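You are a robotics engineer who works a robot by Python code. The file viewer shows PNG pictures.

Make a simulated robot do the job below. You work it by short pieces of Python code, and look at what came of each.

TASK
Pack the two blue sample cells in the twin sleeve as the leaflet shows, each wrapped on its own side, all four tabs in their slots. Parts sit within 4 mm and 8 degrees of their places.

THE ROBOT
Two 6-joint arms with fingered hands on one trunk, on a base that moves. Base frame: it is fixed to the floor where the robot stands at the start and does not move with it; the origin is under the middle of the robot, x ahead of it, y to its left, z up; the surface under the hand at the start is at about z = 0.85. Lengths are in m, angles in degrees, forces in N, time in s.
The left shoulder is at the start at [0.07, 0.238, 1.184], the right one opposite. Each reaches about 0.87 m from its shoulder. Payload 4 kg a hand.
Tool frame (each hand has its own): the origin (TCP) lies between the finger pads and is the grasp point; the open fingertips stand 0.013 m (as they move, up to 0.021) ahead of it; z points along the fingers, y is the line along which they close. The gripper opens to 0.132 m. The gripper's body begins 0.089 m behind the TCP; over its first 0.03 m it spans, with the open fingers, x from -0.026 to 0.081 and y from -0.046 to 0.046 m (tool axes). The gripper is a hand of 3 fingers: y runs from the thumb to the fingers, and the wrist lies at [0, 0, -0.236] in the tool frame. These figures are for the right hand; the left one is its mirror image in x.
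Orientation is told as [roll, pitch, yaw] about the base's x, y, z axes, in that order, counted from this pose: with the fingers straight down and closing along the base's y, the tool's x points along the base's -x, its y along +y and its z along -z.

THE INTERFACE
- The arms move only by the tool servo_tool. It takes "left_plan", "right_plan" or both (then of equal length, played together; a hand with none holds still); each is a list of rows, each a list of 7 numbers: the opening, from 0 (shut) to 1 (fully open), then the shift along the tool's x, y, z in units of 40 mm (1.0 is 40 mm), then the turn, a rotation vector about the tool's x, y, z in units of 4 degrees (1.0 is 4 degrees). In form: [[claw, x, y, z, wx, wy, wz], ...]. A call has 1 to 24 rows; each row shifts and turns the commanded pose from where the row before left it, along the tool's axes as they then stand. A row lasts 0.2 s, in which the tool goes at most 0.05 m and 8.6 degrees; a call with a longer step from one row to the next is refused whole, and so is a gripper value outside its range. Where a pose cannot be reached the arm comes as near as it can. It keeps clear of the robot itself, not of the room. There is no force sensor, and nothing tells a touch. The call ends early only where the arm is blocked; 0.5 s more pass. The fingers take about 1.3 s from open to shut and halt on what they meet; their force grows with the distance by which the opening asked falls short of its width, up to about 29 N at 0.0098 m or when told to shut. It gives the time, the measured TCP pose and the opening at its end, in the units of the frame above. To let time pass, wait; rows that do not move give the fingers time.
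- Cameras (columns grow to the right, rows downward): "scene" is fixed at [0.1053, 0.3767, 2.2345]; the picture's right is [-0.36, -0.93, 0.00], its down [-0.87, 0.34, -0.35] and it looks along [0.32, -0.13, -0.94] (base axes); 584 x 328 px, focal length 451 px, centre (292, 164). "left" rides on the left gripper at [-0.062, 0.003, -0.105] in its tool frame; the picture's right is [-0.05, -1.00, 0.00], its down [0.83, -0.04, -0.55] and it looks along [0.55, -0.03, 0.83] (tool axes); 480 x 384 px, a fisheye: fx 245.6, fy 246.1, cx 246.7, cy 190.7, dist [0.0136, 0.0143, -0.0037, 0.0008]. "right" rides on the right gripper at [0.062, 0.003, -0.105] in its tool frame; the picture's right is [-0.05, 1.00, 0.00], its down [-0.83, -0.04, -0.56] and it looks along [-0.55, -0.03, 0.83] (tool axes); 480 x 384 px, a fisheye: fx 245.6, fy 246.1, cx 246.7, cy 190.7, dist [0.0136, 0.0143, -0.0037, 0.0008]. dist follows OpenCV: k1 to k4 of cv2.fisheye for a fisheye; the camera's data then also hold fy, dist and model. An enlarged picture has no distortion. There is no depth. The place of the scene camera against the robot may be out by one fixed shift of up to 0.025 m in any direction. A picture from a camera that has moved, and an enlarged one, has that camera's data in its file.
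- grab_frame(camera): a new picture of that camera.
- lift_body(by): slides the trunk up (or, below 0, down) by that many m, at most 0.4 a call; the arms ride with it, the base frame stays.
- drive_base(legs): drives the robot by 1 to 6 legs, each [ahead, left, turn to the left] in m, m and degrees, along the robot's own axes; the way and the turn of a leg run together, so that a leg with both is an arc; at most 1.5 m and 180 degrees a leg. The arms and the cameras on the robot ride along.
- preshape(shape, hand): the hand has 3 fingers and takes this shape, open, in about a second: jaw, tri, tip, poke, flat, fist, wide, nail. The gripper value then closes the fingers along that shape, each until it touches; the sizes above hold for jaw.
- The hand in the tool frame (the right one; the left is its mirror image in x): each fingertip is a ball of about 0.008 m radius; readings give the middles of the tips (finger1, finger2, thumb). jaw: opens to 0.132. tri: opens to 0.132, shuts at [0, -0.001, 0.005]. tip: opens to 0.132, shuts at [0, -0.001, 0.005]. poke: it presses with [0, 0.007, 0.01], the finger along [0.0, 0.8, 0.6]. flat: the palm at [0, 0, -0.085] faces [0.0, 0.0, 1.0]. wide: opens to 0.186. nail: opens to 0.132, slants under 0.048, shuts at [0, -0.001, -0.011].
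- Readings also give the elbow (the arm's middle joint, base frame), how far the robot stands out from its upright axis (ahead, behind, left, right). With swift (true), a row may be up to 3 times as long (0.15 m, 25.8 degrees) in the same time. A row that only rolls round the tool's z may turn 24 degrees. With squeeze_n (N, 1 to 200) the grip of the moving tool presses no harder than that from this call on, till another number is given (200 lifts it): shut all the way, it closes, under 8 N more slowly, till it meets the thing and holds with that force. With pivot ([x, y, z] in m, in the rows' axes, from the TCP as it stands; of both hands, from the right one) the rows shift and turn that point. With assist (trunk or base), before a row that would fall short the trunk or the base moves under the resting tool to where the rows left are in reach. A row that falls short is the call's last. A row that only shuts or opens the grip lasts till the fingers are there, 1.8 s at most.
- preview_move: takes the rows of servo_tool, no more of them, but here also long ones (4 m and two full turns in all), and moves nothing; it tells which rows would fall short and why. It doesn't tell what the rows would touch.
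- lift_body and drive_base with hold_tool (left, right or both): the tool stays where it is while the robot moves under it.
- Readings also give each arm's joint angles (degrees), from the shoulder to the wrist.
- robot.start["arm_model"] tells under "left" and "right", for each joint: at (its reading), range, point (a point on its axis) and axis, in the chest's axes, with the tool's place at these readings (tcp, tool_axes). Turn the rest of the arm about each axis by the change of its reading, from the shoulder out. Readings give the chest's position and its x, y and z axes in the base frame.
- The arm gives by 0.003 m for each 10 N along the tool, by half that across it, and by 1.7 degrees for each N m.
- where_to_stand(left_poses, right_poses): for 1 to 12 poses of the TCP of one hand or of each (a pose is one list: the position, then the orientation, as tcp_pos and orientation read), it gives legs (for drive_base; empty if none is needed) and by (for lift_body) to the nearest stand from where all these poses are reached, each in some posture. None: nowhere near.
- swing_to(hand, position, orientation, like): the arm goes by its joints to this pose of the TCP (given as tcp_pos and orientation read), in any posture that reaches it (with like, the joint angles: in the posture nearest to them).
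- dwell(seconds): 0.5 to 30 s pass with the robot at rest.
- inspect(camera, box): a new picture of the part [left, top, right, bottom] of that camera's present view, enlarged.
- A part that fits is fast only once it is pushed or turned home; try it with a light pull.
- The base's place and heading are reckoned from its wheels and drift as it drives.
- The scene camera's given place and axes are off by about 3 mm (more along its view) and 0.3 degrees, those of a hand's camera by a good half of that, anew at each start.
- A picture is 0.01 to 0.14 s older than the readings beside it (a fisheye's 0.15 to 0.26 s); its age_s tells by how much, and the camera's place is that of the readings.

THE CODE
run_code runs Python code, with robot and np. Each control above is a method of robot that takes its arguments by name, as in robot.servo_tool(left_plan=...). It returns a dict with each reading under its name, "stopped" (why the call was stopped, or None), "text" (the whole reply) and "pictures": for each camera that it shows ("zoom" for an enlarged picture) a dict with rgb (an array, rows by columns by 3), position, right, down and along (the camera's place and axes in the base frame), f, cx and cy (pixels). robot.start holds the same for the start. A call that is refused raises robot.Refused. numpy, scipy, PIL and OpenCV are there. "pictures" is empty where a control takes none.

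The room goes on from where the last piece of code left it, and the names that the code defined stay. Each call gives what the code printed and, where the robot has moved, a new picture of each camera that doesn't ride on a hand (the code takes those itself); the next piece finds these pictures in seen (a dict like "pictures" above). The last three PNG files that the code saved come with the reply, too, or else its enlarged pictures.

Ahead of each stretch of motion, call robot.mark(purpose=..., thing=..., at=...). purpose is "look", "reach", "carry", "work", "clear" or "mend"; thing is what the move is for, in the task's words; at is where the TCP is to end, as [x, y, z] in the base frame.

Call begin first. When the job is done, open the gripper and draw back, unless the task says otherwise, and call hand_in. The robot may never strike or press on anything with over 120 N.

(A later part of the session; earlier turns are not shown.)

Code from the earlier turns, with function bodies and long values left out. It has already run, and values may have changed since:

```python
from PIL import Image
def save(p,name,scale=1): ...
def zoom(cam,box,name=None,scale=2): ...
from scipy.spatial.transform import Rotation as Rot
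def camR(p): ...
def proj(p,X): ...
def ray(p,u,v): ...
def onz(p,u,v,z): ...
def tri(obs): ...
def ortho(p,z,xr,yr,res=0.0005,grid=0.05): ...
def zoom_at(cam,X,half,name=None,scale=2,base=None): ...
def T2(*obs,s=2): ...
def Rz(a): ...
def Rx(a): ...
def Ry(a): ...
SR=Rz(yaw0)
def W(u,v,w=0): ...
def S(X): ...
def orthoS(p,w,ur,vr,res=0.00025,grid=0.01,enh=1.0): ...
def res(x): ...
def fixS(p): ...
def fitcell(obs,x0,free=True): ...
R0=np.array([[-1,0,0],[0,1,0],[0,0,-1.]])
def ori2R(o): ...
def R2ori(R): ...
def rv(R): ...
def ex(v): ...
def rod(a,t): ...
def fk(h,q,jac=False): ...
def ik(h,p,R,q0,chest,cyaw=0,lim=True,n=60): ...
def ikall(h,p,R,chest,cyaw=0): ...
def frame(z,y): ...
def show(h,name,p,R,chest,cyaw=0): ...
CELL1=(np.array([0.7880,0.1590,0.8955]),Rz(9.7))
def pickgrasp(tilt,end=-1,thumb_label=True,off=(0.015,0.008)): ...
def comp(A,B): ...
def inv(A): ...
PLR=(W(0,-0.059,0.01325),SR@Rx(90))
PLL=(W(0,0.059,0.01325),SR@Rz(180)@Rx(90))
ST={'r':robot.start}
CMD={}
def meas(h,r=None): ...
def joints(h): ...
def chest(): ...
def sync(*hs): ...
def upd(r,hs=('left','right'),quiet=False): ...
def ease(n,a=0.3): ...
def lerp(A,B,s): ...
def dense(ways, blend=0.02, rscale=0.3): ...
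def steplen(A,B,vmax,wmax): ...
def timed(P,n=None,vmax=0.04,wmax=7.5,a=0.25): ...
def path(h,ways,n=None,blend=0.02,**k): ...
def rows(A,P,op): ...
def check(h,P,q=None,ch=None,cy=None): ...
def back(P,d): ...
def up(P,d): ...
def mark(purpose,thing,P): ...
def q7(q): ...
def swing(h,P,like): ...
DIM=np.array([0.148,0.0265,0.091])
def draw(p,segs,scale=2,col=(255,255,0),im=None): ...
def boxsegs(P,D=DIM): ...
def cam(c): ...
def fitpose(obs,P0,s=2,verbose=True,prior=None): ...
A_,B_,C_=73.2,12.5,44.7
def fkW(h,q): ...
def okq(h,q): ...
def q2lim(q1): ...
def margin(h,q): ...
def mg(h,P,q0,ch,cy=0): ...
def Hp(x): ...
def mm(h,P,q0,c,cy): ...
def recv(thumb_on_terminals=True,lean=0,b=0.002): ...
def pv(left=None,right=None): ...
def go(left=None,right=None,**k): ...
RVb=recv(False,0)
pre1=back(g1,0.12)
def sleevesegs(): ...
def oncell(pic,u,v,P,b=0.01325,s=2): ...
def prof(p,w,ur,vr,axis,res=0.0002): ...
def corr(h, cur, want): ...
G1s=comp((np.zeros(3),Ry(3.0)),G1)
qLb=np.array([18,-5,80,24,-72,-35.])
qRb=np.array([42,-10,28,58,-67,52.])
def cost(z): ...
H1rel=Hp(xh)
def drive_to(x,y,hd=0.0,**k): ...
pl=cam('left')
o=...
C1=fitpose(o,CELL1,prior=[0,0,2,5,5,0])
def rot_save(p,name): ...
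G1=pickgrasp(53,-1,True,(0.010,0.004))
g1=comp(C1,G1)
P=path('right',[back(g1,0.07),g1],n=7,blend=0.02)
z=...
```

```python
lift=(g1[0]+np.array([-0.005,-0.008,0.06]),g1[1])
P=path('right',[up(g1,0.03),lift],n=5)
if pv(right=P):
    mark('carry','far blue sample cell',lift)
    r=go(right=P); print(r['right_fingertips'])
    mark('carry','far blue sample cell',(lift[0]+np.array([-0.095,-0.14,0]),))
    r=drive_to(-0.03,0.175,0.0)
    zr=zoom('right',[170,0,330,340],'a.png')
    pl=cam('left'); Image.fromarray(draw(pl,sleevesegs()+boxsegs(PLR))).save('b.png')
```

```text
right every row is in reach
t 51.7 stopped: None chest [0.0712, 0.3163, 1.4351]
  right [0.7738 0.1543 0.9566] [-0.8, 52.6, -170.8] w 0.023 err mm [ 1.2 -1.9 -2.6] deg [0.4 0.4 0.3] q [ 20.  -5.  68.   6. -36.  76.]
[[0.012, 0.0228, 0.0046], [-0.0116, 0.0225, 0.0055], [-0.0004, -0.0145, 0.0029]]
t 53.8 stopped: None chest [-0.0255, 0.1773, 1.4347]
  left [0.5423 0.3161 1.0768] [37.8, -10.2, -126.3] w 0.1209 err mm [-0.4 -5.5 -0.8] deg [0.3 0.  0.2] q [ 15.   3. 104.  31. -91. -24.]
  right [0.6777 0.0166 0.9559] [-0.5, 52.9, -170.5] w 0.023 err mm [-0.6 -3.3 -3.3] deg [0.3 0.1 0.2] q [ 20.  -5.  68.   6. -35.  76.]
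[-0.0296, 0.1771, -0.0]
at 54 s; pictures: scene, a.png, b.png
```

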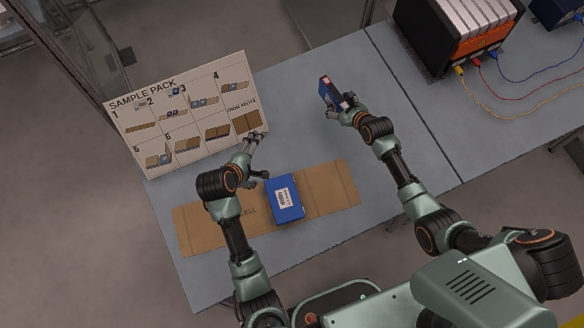

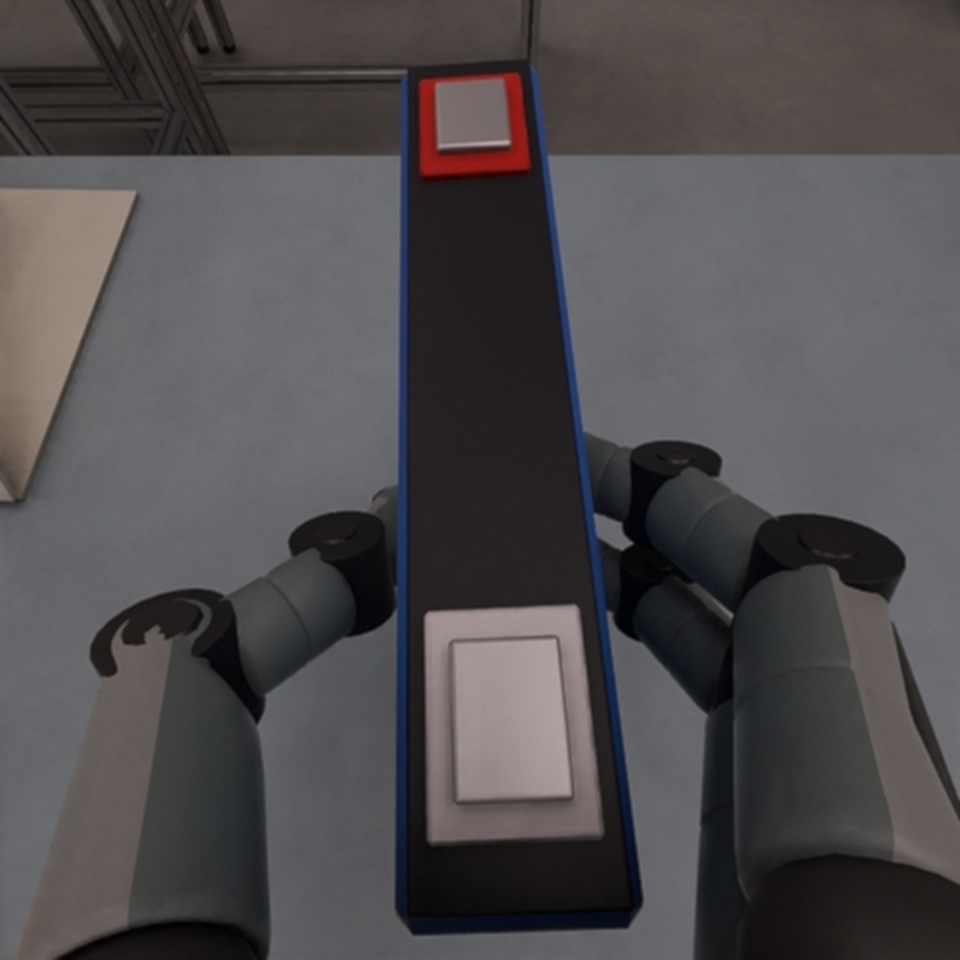

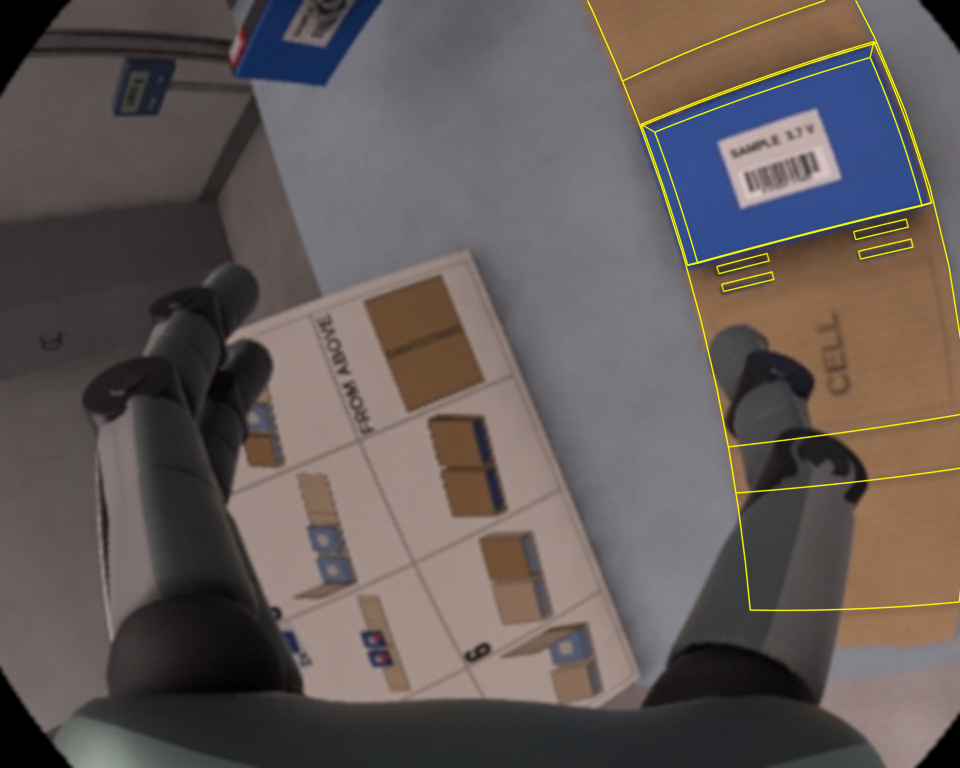

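```python
sync()
def capfit(z,pts,P0):
    o=[(z,*pts[0],(72.3,11.6,46)),(z,*pts[1],(72.3,-11.6,46)),(z,*pts[2],(-72.3,11.6,46)),(z,*pts[3],(-72.3,-11.6,46))]
    return o
cn=fitpose(capfit(zr,[(408,69),(528,61),(409,917),(628,911)],None),comp(meas('right'),inv(G1)),prior=[0.05,0.05,0.05,0.3,0.1,0.1])
Gm=comp(inv(cn),meas('right')); print(Gm[0],Gm[1][:,2])
c,cy=chest(); Bo=(np.array([c[0]-0.0036,c[1]+0.0005,0]),np.eye(3))
E=comp(Bo,comp(H1rel,G1s)); H=comp(E,inv(Gm)); hl=comp(H,RVb)
print(H[0],mg('right',E,qRb,c,cy),mg('left',hl,qLb,c,cy))
mid=lerp(CMD['right'],E,0.5); mid=(mid[0]+np.array([0.0,-0.005,0.0]),mid[1])
PR=path('right',[mid,E],blend=0.05); n=len(PR)
PL=[CMD['left']]*(n-6)+path('left',[back(hl,0.05)],n=6)
Q=check('right',PR); check('left',PL); print(np.round(Q[::2])); ok=pv(left=PL+[hl],right=PR)
# clearance of cell to left fingertips and leaflet on the way
for A,B in list(zip(PR,PL))[::2]:
    Pc=comp(A,inv(Gm)); tips=[B[0]+B[1]@np.array(t) for t in ST['r']['left_fingertips']]
    d=min(np.linalg.norm(np.maximum(np.abs((t-Pc[0])@Pc[1])-DIM/2,0)) for t in tips)-0.008
    cs=np.array([s[0] for s in boxsegs(Pc)]+[s[1] for s in boxsegs(Pc)])
    print(np.round(Pc[0],3),round(d,3),'xmax',cs[:,0].max().round(3),'ymax',cs[:,1].max().round(3),'zmin',cs[:,2].min().round(3))
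```

```text
shift [ 0.63 -4.75  2.07  0.06  1.12  0.37] res [0.3 0.2 0.1 0.1]
[-0.0098  0.0048  0.0017] [ 0.8099 -0.0077 -0.5865]
[0.5911 0.2613 0.9937] (np.float64(4.1), array([ 46., -11.,  26.,  54., -72.,  56.])) (np.float64(2.9), array([ 19.,  -6.,  83.,  23., -76., -30.]))
right n 12 min margin 3 at 2 [ 21.  -6.  69.  17. -46.  71.] end [ 46. -11.  26.  54. -72.  56.] max dq 10.0 err 0.0000
left n 12 min margin 6 at 11 [ 17.  -3.  94.  26. -84. -27.] end [ 17.  -3.  94.  26. -84. -27.] max dq 2.0 err 0.0000
[[ 20.  -5.  67.   7. -36.  76.]
 [ 21.  -6.  69.  17. -46.  71.]
 [ 24.  -6.  68.  27. -57.  68.]
 [ 29.  -8.  61.  36. -66.  66.]
 [ 36.  -9.  48.  45. -72.  63.]
 [ 45. -10.  29.  53. -72.  57.]]
left every row is in reach
right every row is in reach
[0.687 0.017 0.954] 0.279 xmax 0.763 ymax 0.045 zmin 0.907
[0.672 0.054 0.96 ] 0.248 xmax 0.753 ymax 0.094 zmin 0.906
[0.651 0.106 0.968] 0.204 xmax 0.735 ymax 0.161 zmin 0.909
[0.63  0.161 0.977] 0.154 xmax 0.714 ymax 0.228 zmin 0.916
[0.608 0.217 0.986] 0.087 xmax 0.691 ymax 0.294 zmin 0.928
[0.593 0.258 0.993] 0.042 xmax 0.672 ymax 0.339 zmin 0.94
at 54 s; pictures: scene
```

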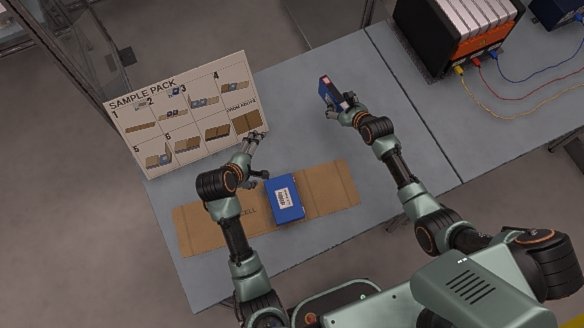

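```python
mark('carry','far blue sample cell, to pass it to the left hand',E)
r=go(left=PL,right=PR)
cellnow=comp(meas('right'),inv(Gm))
zl=zoom('left',[150,10,350,250]); save(zl,'a.png',2); Image.fromarray(draw(zl,boxsegs(cellnow))).save('b.png')
zr=zoom('right',[170,0,330,340],'c.png')
```

```text
t 57.3 stopped: None chest [-0.0244, 0.1769, 1.4344]
  left [0.5664 0.2901 1.0377] [37.7, -11.6, -124.1] w 0.1209 err mm [-1.1  1.9 -0.4] deg [-0.2 -0.2 -0.1] q [ 16.  -3.  95.  26. -84. -27.]
  right [0.5874 0.2564 1.0013] [-56.2, 21.2, -167.7] w 0.0224 err mm [2.4 1.4 0.8] deg [-0.1  0.1 -0.1] q [ 45. -11.  29.  54. -73.  57.]
at 57 s; pictures: scene, a.png, b.png, c.png
```

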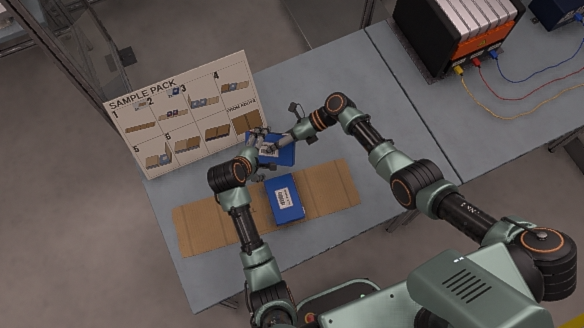

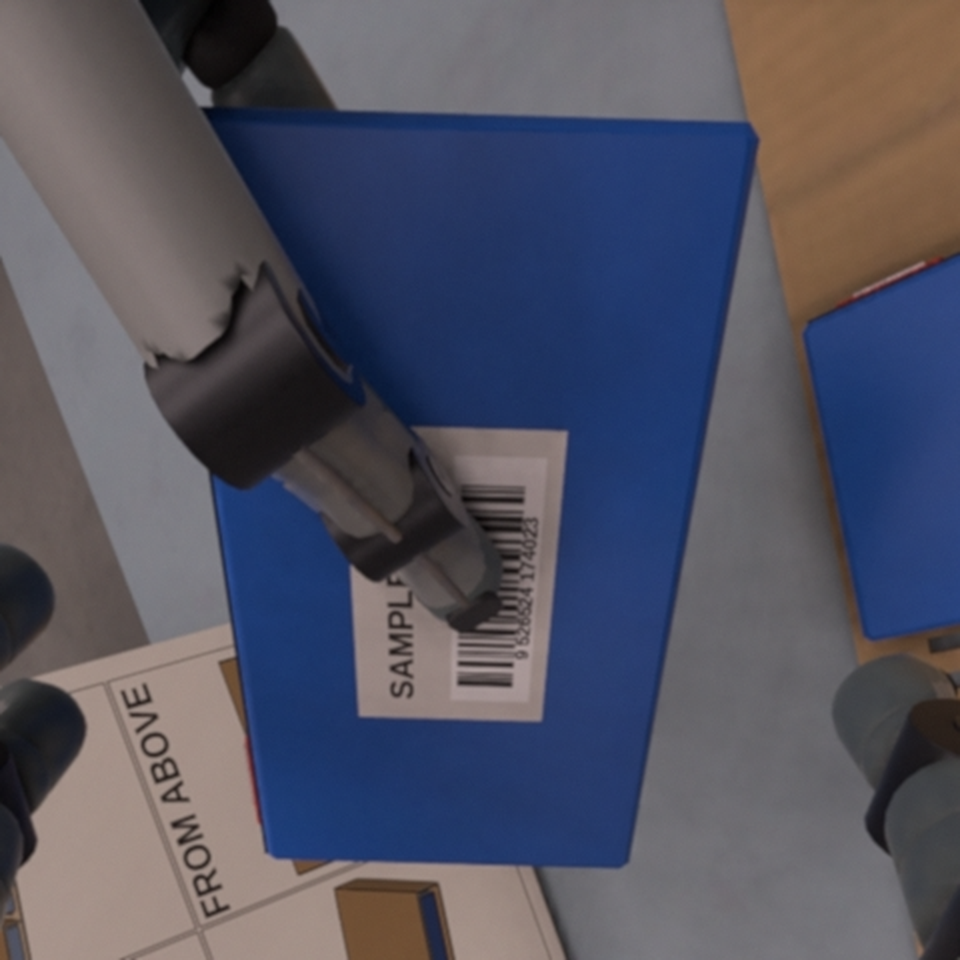

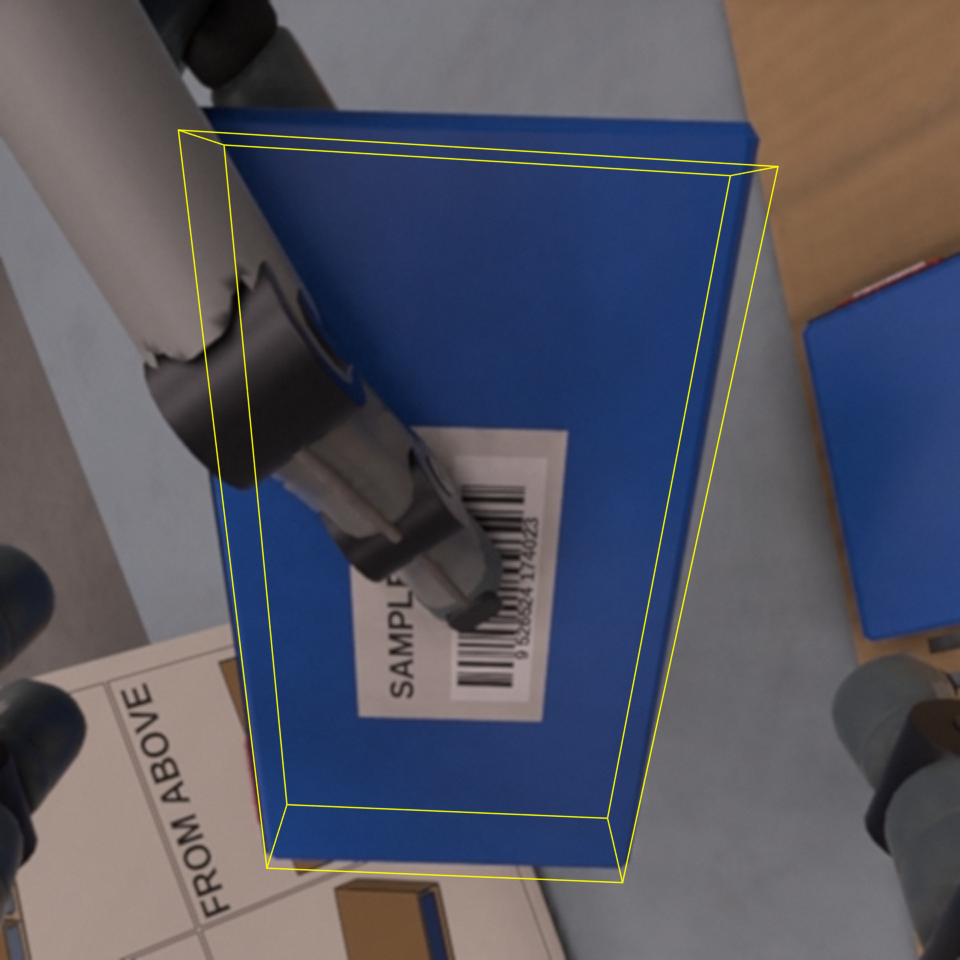

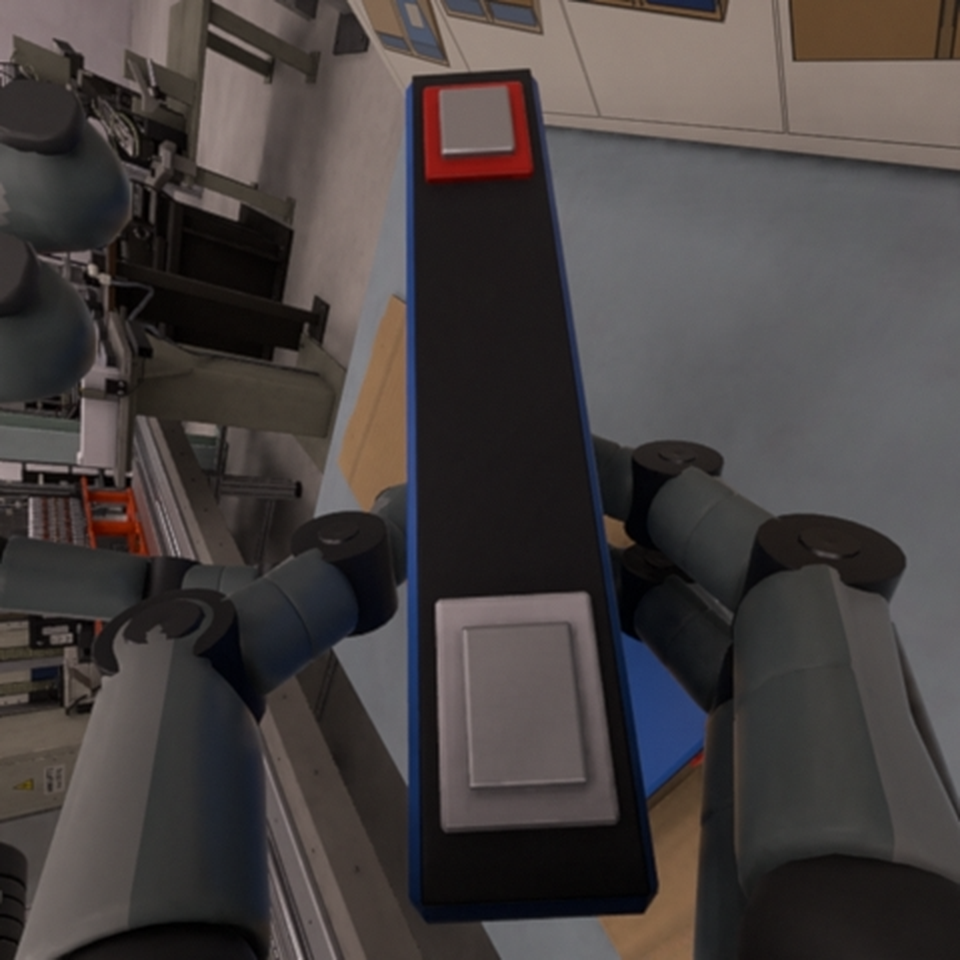

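```python
LA,LB,LC=30.5,13.3,20.45
ol=[(zl,568,430,(-LA,LB,-LC)),(zl,358,716,(LA,LB,LC)),(zl,542,722,(LA,LB,-LC)),(zl,755,133,(-A_,B_,-C_)),(zl,272,855,(A_,B_,C_)),(zl,627,864,(A_,B_,-C_))]
cl=fitpose(ol,cellnow)
cb=fitpose(ol+capfit(zr,[(414,76),(528,69),(422,903),(643,896)],None),cellnow)
cn=lerp(cl,cb,0.4); hl=comp(cn,RVb); P=path('left',[hl],n=4); check('left',P)
if pv(left=P):
    mark('reach','far blue sample cell, to take it from the right hand',hl)
    r=go(left=P,lo=np.linspace(0.9,0.8,4))
    r=go(left=[hl],lo=0.0); print(r['left_fingertips'])
    GL=comp(inv(cn),meas('left'))
    save(cam('left'),'a.png',2); save(cam('right'),'b.png',2)
```

```text
shift [-1.06 -3.27  1.76 -0.63  1.5   0.99] res [0.1 0.1 0.3 0.2 0.3 0.5]
shift [-0.65 -2.78  0.35  0.    2.    1.67] res [0.5 1.1 0.8 0.5 1.8 1.  1.8 1.6 2.  1.9]
left n 4 min margin 3 at 3 [ 20.  -6.  82.  23. -77. -28.] end [ 20.  -6.  82.  23. -77. -28.] max dq 4.0 err 0.0000
left every row is in reach
t 58.6 stopped: None chest [-0.024, 0.1767, 1.4344]
  left [0.5886 0.2641 1.0007] [36.0, -12.9, -122.7] w 0.1049 err mm [-1.2  1.2 -0.5] deg [ 0.1  0.  -0.2] q [ 20.  -6.  83.  22. -78. -28.]
t 60.1 stopped: None chest [-0.0241, 0.1769, 1.4344]
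  left [0.5885 0.2644 1.0008] [36.1, -12.8, -122.6] w 0.0825 err mm [-1.3  1.5 -0.4] deg [ 0.1 -0.1 -0.1] q [ 20.  -6.  83.  22. -78. -28.]
[[-0.0121, 0.0489, 0.0052], [0.0121, 0.0488, 0.0056], [-0.0001, -0.0522, 0.0044]]
at 60 s; pictures: scene, a.png, b.png
```

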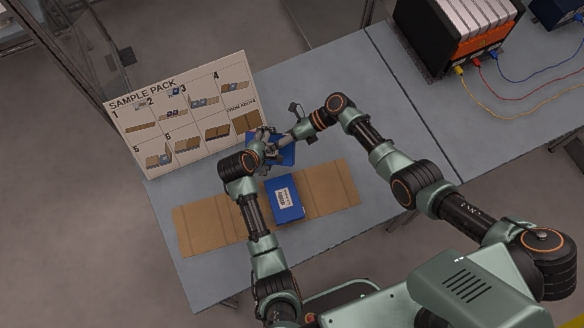

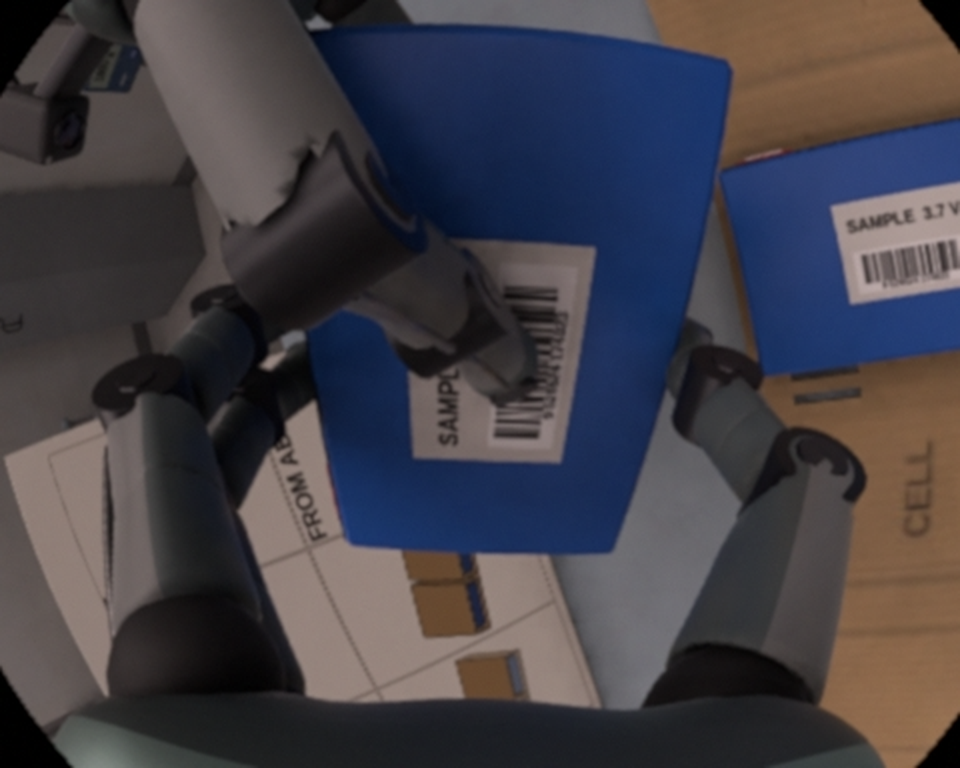

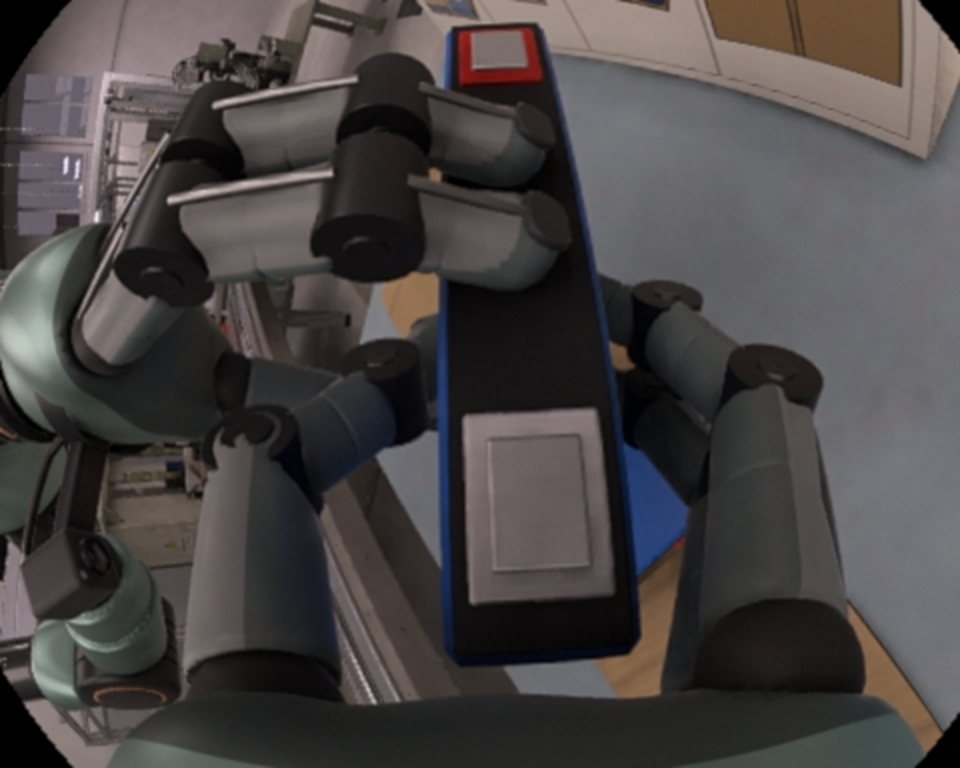

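```python
c,cy=chest()
zR=np.array([0.33,0.93,-0.15]); restR=(np.array([0.33,0.11,0.985]),frame(zR,[0.93,-0.33,0]))
print(mg('right',restR,joints('right'),c,cy),restR[1][:,0])
R0_=CMD['right']
PR=path('right',[back(R0_,0.11),restR],blend=0.03,vmax=0.035)
hov=up(comp(PLL,GL),0.032); L0=CMD['left']
mid=lerp(L0,hov,0.75); mid=(mid[0]+np.array([0,0.01,0.035]),mid[1])
PL=[L0]*5+path('left',[mid,hov],blend=0.04,wmax=8.3,a=0.15)
Q=check('right',PR); check('left',PL); ok=pv(left=PL,right=PR)
if ok:
    mark('clear','far blue sample cell',restR)
    r=go(right=[R0_],ro=0.42)
    mark('carry','far blue sample cell',hov)
    r=go(left=PL,right=PR,ro=np.interp(np.arange(len(PR)),[0,6,len(PR)-1],[0.45,0.45,0.8]))
    print(r['left_fingertips'])
    cellnow=comp(meas('left'),inv(GL))
    pl=cam('left'); im=draw(pl,boxsegs(cellnow)); Image.fromarray(draw(pl,sleevesegs()+boxsegs(PLR),im=im,col=(0,255,0))).save('a.png')
    zl=zoom('left',[100,0,400,290],'b.png'); save(cam('right'),'c.png',2)
```

```text
(np.float64(18.6), array([-22.,   9.,  97.,  95., -68., -12.])) [0.0503 0.1416 0.9886]
right n 15 min margin 4 at 0 [ 45. -10.  30.  54. -73.  58.] end [-22.   9.  97.  95. -68. -12.] max dq 13.0 err 0.0000
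left n 22 min margin -1 at 13 [ 12. -10.  94.  -3. -88.  34.] end [ 15.  -5.  81.  -5. -97.  86.] max dq 8.0 err 0.0000
left left hand would fall short: row 13, 14 (row 13: the arm would meet the robot's body; short by 0.013 m and 8.0 degrees; another posture of the arm reaches the last pose; with assist the robot looks for a place from which the rows are in reach)
right every row is in reach
at 60 s; pictures: scene
```

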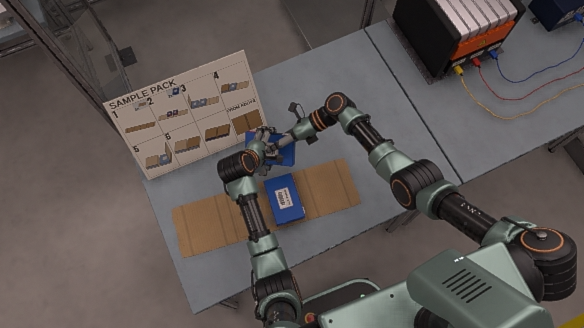

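```python
def bow(P,d):
    n=len(P); return [(p+np.array(d)*np.sin(np.pi*i/(n-1)),R) for i,(p,R) in enumerate(P)]
PL=[L0]*5+timed(bow(dense([L0,hov]),[0,0.045,0.035]),wmax=8.3,a=0.15)
check('left',PL); print(np.array([p for p,R in PL])[5::2]); ok=pv(left=PL,right=PR)
if ok:
    mark('clear','far blue sample cell',restR)
    r=go(right=[R0_],ro=0.42)
    mark('carry','far blue sample cell',hov)
    r=go(left=PL,right=PR,ro=np.interp(np.arange(len(PR)),[0,6,len(PR)-1],[0.45,0.45,0.8]))
    print(r['left_fingertips'])
    cellnow=comp(meas('left'),inv(GL))
    pl=cam('left'); im=draw(pl,boxsegs(cellnow)); Image.fromarray(draw(pl,sleevesegs()+boxsegs(PLR),im=im,col=(0,255,0))).save('a.png')
    zl=zoom('left',[100,0,400,290],'b.png'); save(cam('right'),'c.png',2)
```

```text
left n 22 min margin 3 at 0 [ 20.  -6.  82.  23. -77. -28.] end [ 15.  -5.  81.  -5. -97.  86.] max dq 8.0 err 0.0000
[[0.5886 0.2657 1.0014]
 [0.5756 0.2943 1.0027]
 [0.5596 0.3265 1.0019]
 [0.5436 0.3526 0.9965]
 [0.5276 0.371  0.985 ]
 [0.5116 0.3812 0.9671]
 [0.4956 0.3843 0.9437]
 [0.4798 0.3827 0.917 ]
 [0.4733 0.3815 0.9057]]
left every row is in reach
right every row is in reach
t 61.5 stopped: None chest [-0.0241, 0.1769, 1.4344]
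  right [0.5875 0.2553 1.0015] [-56.2, 21.5, -167.7] w 0.0562 err mm [2.5 0.3 1. ] deg [ 0.  -0.2 -0.1] q [ 45. -11.  29.  54. -73.  57.]
t 66.9 stopped: None chest [-0.028, 0.1772, 1.435]
  left [0.4735 0.3814 0.9041] [0.0, 0.0, -4.5] w 0.0815 err mm [ 0.2 -0.1 -1.6] deg [ 0.  -0.1 -0.1] q [ 16.  -5.  81.  -5. -96.  86.]
  right [0.33   0.1121 0.9868] [-0.7, 81.4, -110.3] w 0.1042 err mm [0.  2.1 1.8] deg [ 0.1  0.1 -0.1] q [-22.   9.  97.  95. -68. -12.]
[[-0.0116, 0.049, 0.0063], [0.0125, 0.0483, 0.0055], [-0.0009, -0.0533, 0.0045]]
at 67 s; pictures: scene, a.png, b.png, c.png
```

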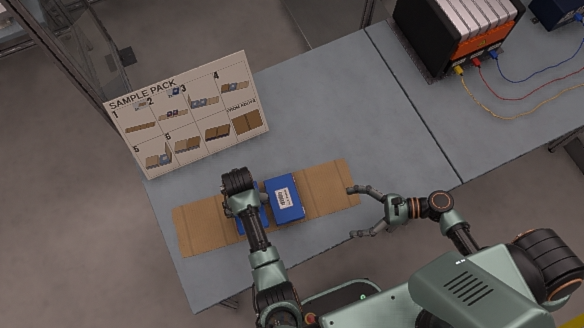

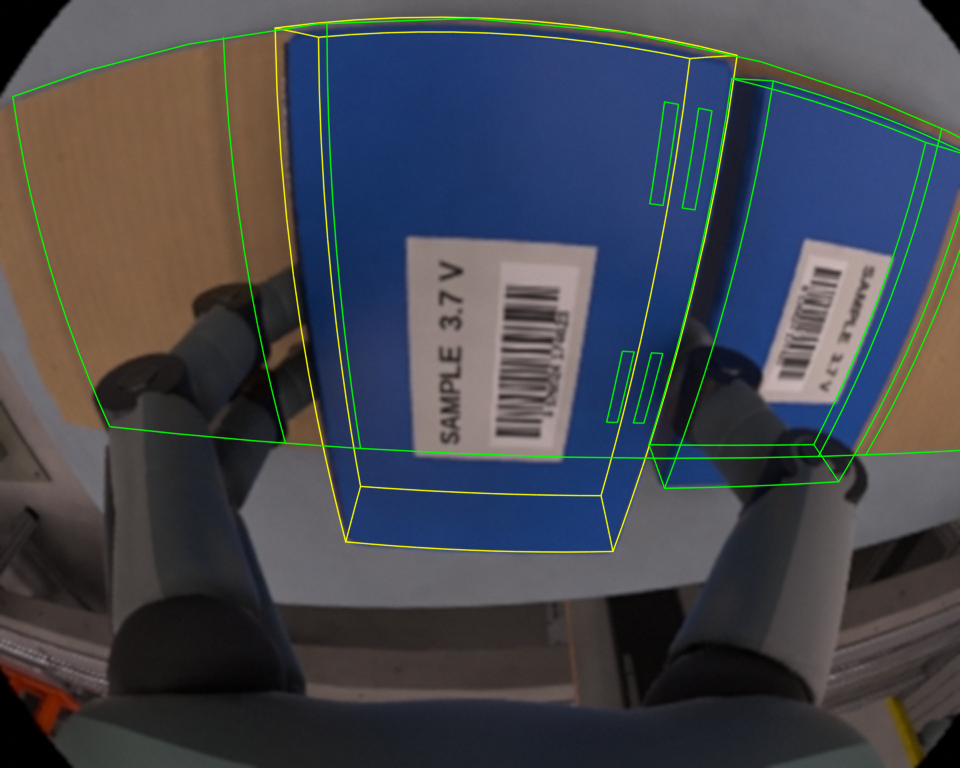

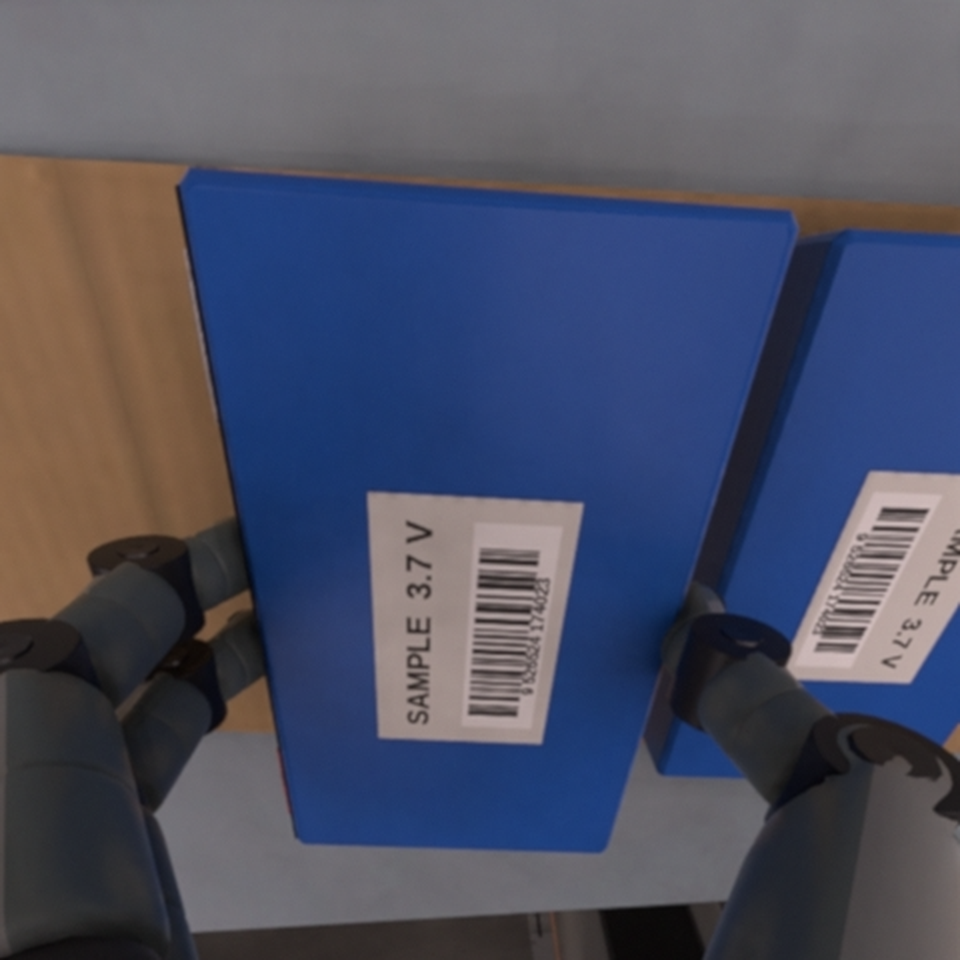

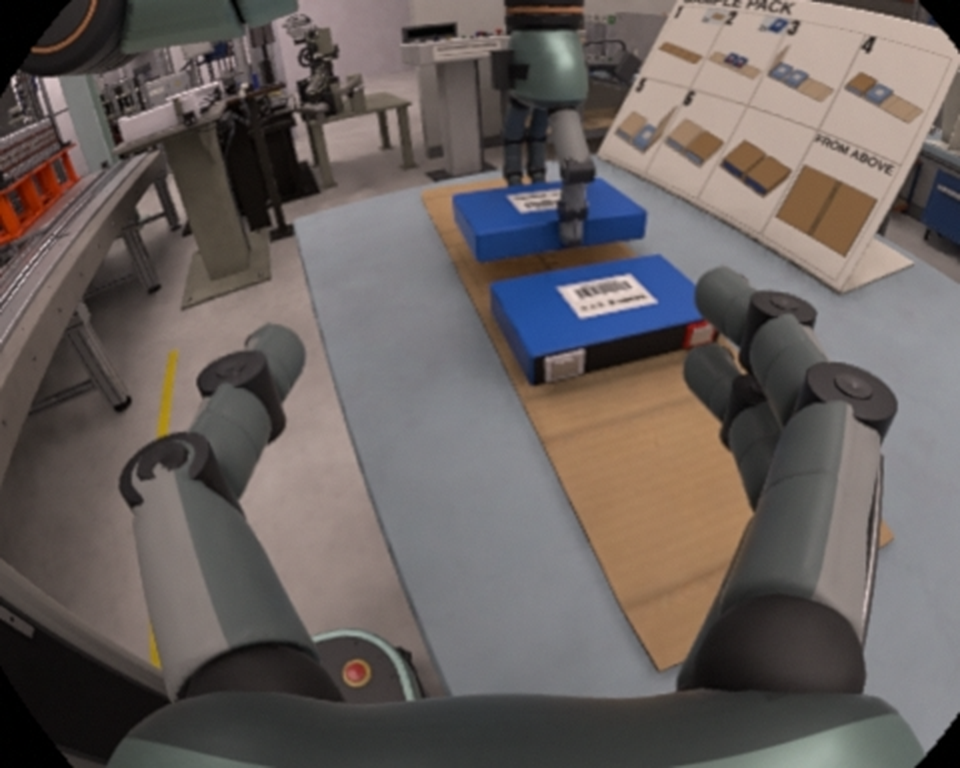

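```python
o=[(zl,182,179,(-A_,B_,C_)),(zl,795,219,(-A_,B_,-C_)),(zl,299,839,(A_,B_,C_)),(zl,605,851,(A_,B_,-C_)),(zl,367,491,(-LA,LB,LC)),(zl,583,504,(-LA,LB,-LC)),(zl,378,738,(LA,LB,LC)),(zl,542,744,(LA,LB,-LC))]
cf=fitpose(o,cellnow); print('cell',S(cf[0])*1000,np.degrees(rv(cf[1]@PLL[1].T)))
o=[(zl,869,471,(LA,LB,-LC)),(zl,911,684,(-LA,LB,LC)),(zl,843,236,(A_,B_,-C_)),(zl,662,773,(-A_,B_,-C_))]
cr=fitpose(o,PLR,prior=[0,0,0,5,5,0]); print('right cell',S(cr[0])*1000,np.degrees(rv(cr[1]@PLR[1].T)))
print([p for p in prof(pl,0.001,(0.02,0.07),(0.13,0.27),0) if p[1]>2.5])
for u,v in ((0,153),(180,164),(800,198),(960,206),(210,732),(270,733)): print(S(onz(zl,u/2,v/2,0.8535))*1000)
```

```text
shift [-1.77 -1.07 -0.61 -0.28  0.48 -0.04] res [0.2 0.4 0.6 0.4 0.3 0.4 0.4 0.2]
cell [-1.5025 57.7107 43.0764] [-0.2759  0.4265 -0.1666]
shift [ 0.49  2.07 -0.22 -0.02 -0.    0.67] res [0.2 0.6 0.4 0.5]
right cell [  0.3352 -56.8997  13.0303] [-0.0176 -0.002   0.6669]
[(np.float64(255.4), np.float64(3.6)), (np.float64(150.0), np.float64(5.7))]
[ 80.6315 161.7161   1.    ]
[ 80.7337 123.6869   1.    ]
[ 81.7505 -12.1426   1.    ]
[ 82.1517 -48.3198   1.    ]
[-84.0844 152.3272   1.    ]
[-83.4732 129.3474   1.    ]
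at 67 s; pictures: none, as the robot has not moved
```

```python
SO=W(-0.0005,0.0023,0.0003); SR=Rz(0.42)@SR
PLL=(W(0,0.0585,0.01325),SR@Rz(180)@Rx(90)); PLR=(W(0.0005,-0.059,0.01325),SR@Rx(90))
want=(PLL[0]-np.array([0,0,0.0008]),PLL[1]); tg=corr('left',cf,want)
mark('carry','far blue sample cell',tg)
r=go(left=path('left',[up(tg,0.018),tg],n=6,blend=0.006))
z=zoom('left',[100,0,400,290],'a.png')
zr=zoom('right',[205,70,345,200],'b.png')
print(r['left_fingertips'])
```

```text
t 69.0 stopped: None chest [-0.0278, 0.1773, 1.435]
  left [0.4739 0.386  0.8747] [0.2, -0.4, -3.9] w 0.0815 err mm [-0.2  1.5 -0.6] deg [-0.1 -0.  -0.1] q [ 15.  -4.  76.  -4. -91.  87.]
[[-0.0116, 0.049, 0.0063], [0.0125, 0.0483, 0.0055], [-0.0009, -0.0533, 0.0045]]
at 69 s; pictures: scene, a.png, b.png
```

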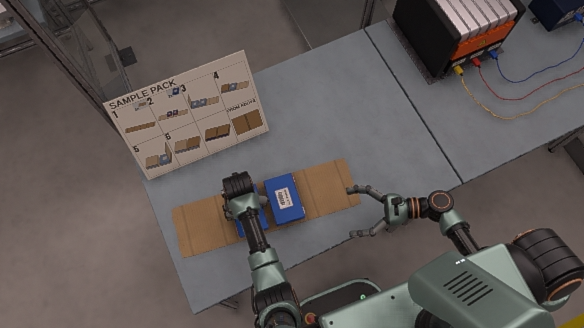

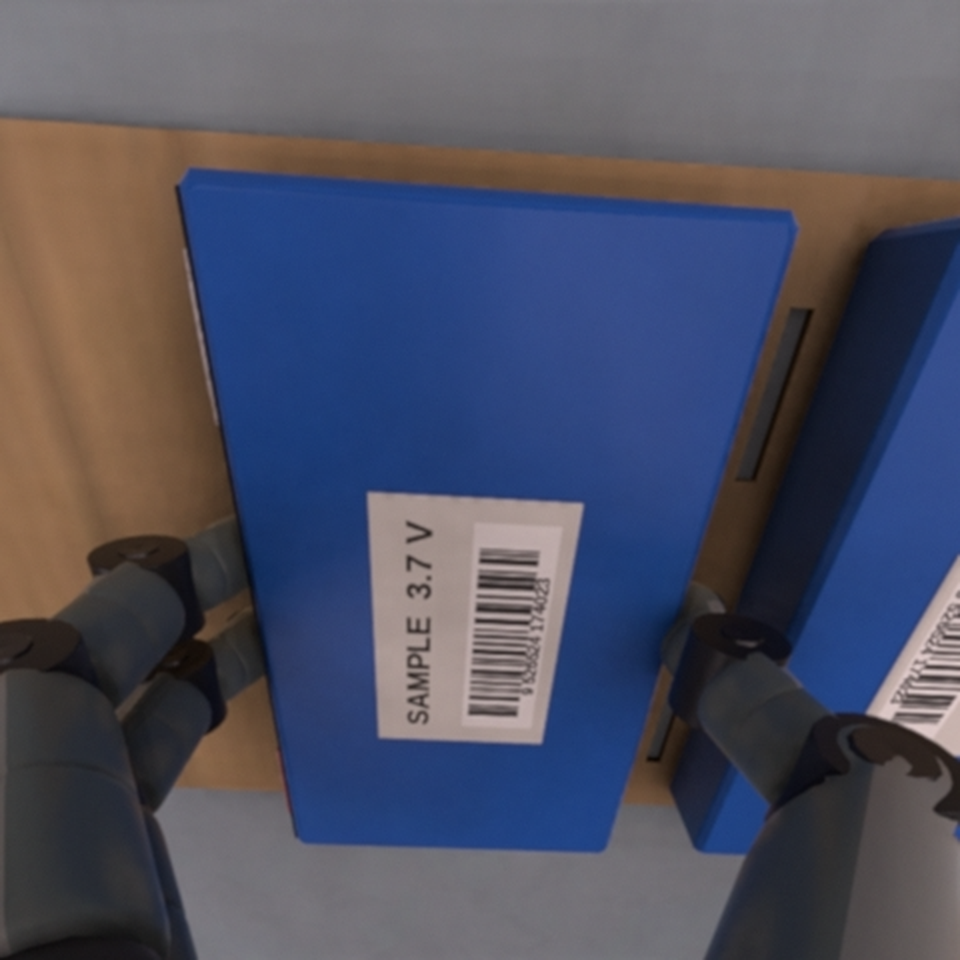

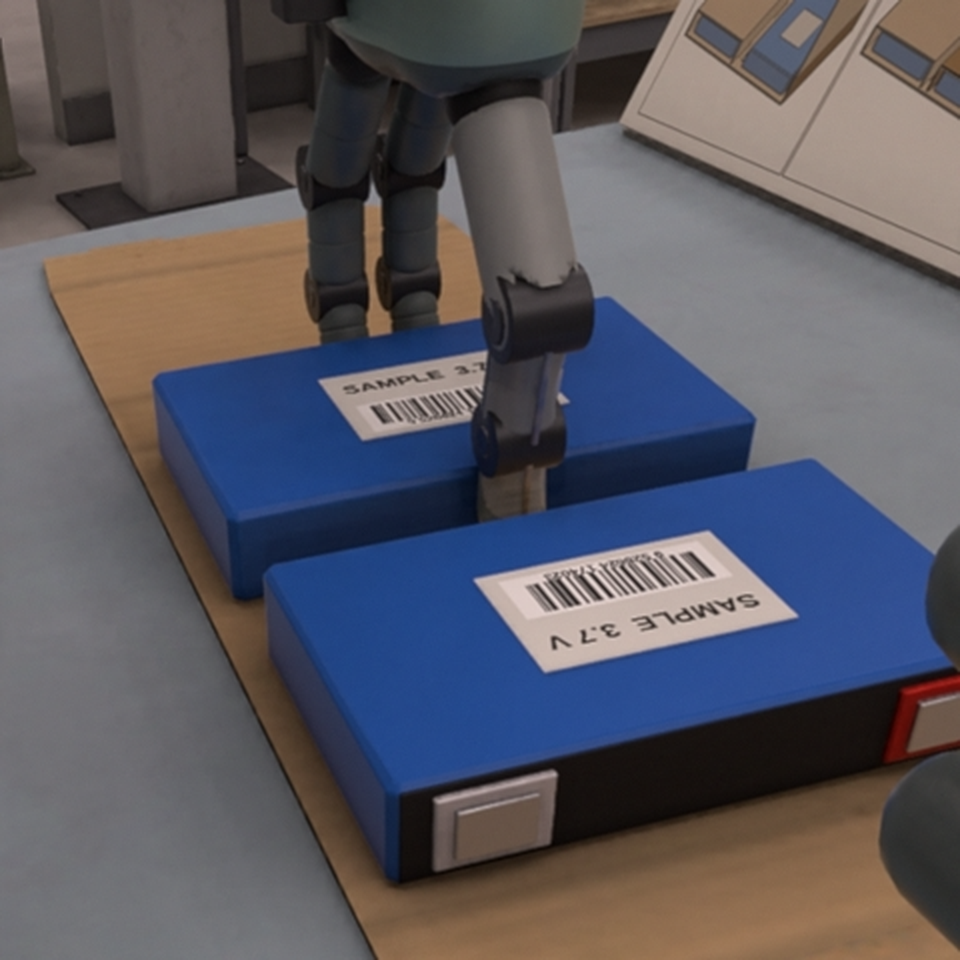

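```python
os_=[(z,790,308,(62.1,-3.5,0)),(z,814,310,(62.1,-8.2,0)),(z,736,481,(28.2,-3.5,0)),(z,756,481,(28.2,-8.2,0)),(z,645,761,(-62.1,-3.5,0)),(z,659,762,(-62.1,-8.2,0))]
sf=fitpose(os_,(SO,SR),prior=[0,0,0,5,5,0])
o=[(z,182,179,(-A_,B_,C_)),(z,795,219,(-A_,B_,-C_)),(z,299,839,(A_,B_,C_)),(z,605,851,(A_,B_,-C_)),(z,367,491,(-LA,LB,LC)),(z,583,504,(-LA,LB,-LC)),(z,378,738,(LA,LB,LC)),(z,542,744,(LA,LB,-LC))]
cf=fitpose(o,want)
print('cell in sleeve',(cf[0]-sf[0])@sf[1]*1000,np.degrees(rv(cf[1]@(sf[1]@Rz(180)@Rx(90)).T)))
for u,v in ((0,118),(960,180),(180,787),(665,804)): print(S(onz(z,u/2,v/2,sf[0][2]))*1000)
print([p for p in prof(z,sf[0][2]-SO[2],(0.02,0.07),(0.135,0.16),0) if p[1]>1.5])
```

```text
shift [ 1.6   0.51  1.41 -0.    0.    0.01] res [0.2 0.1 0.2 0.2 0.1 0.1]
shift [ 0.66 -0.14  2.81  0.04 -0.06 -0.08] res [0.2 0.4 0.6 0.4 0.3 0.4 0.4 0.2]
cell in sleeve [-0.8836 57.7865 13.8566] [ 0.0403 -0.0639 -0.0934]
[ 83.8077 143.1636   1.4072]
[ 84.0971 -25.6354   1.4072]
[-81.3281 151.9059   1.4072]
[-80.3307 -14.5748   1.4072]
[(np.float64(148.8), np.float64(5.6))]
at 69 s; pictures: none, as the robot has not moved
```

```python
SO=W(0.0014,0.0007,0.001)
L0=CMD['left']; RS=SR@R0
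T=(W(0,0.278,0.035),RS)
PL=path('left',[up(L0,0.05),(W(0,0.24,0.06),RS),T],blend=0.03); check('left',PL)
if pv(left=PL):
    mark('clear','far blue sample cell',up(L0,0.05))
    r=go(left=[L0],lo=0.755)
    mark('reach','left end flap of the twin sleeve',T)
    r=go(left=PL,lo=0.755)
    r=upd(robot.preshape(shape='nail',hand='left'),('left',)); print(r['left_fingertips'])
    r=go(left=[T],lo=0.33); print(r['left_fingertips'])
    pl=cam('left'); Image.fromarray(draw(pl,sleevesegs(),col=(0,255,0))).save('a.png')
    z=zoom('left',[170,110,330,250],'b.png')
    zr=zoom_at('right',T[0],35,'c.png')
```

```text
left n 9 min margin 5 at 0 [ 16.  -4.  76.  -4. -92.  87.] end [ 23.  22.  60.  20. -86.  75.] max dq 6.0 err 0.0000
left every row is in reach
t 70.9 stopped: None chest [-0.0285, 0.177, 1.4344]
  left [0.4726 0.3852 0.8766] [0.3, -0.4, -3.9] w 0.1002 err mm [-1.5  0.7  1.3] deg [ 0.  -0.1 -0.1] q [ 16.  -4.  76.  -4. -91.  87.]
t 73.1 stopped: None chest [-0.0282, 0.1797, 1.4351]
  left [0.4917 0.6086 0.8895] [-0.2, -0.1, -3.9] w 0.1002 err mm [2.6 3.9 0.7] deg [-0.2 -0.1 -0.1] q [ 23.  23.  62.  21. -86.  75.]
t 74.0 stopped: None chest [-0.0281, 0.1799, 1.4351]
  left [0.4912 0.6082 0.8901] [0.1, -0.2, -4.0] w 0.1305 err mm [2.1 3.5 1.3] deg [ 0.1 -0.2 -0.2] q [ 23.  23.  62.  21. -86.  75.]
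[[-0.0124, 0.0742, 0.0051], [0.0118, 0.0732, 0.0049], [0.0, -0.0741, 0.004]]
t 77.2 stopped: None chest [-0.0281, 0.1799, 1.4351]
  left [0.4918 0.6078 0.8914] [0.1, -0.2, -4.0] w 0.0418 err mm [2.7 3.1 2.6] deg [ 0.1 -0.2 -0.2] q [ 23.  22.  62.  21. -86.  76.]
[[-0.0118, 0.0294, -0.011], [0.0121, 0.0287, -0.0107], [-0.0001, -0.0308, -0.0118]]
at 77 s; pictures: scene, a.png, b.png, c.png
```

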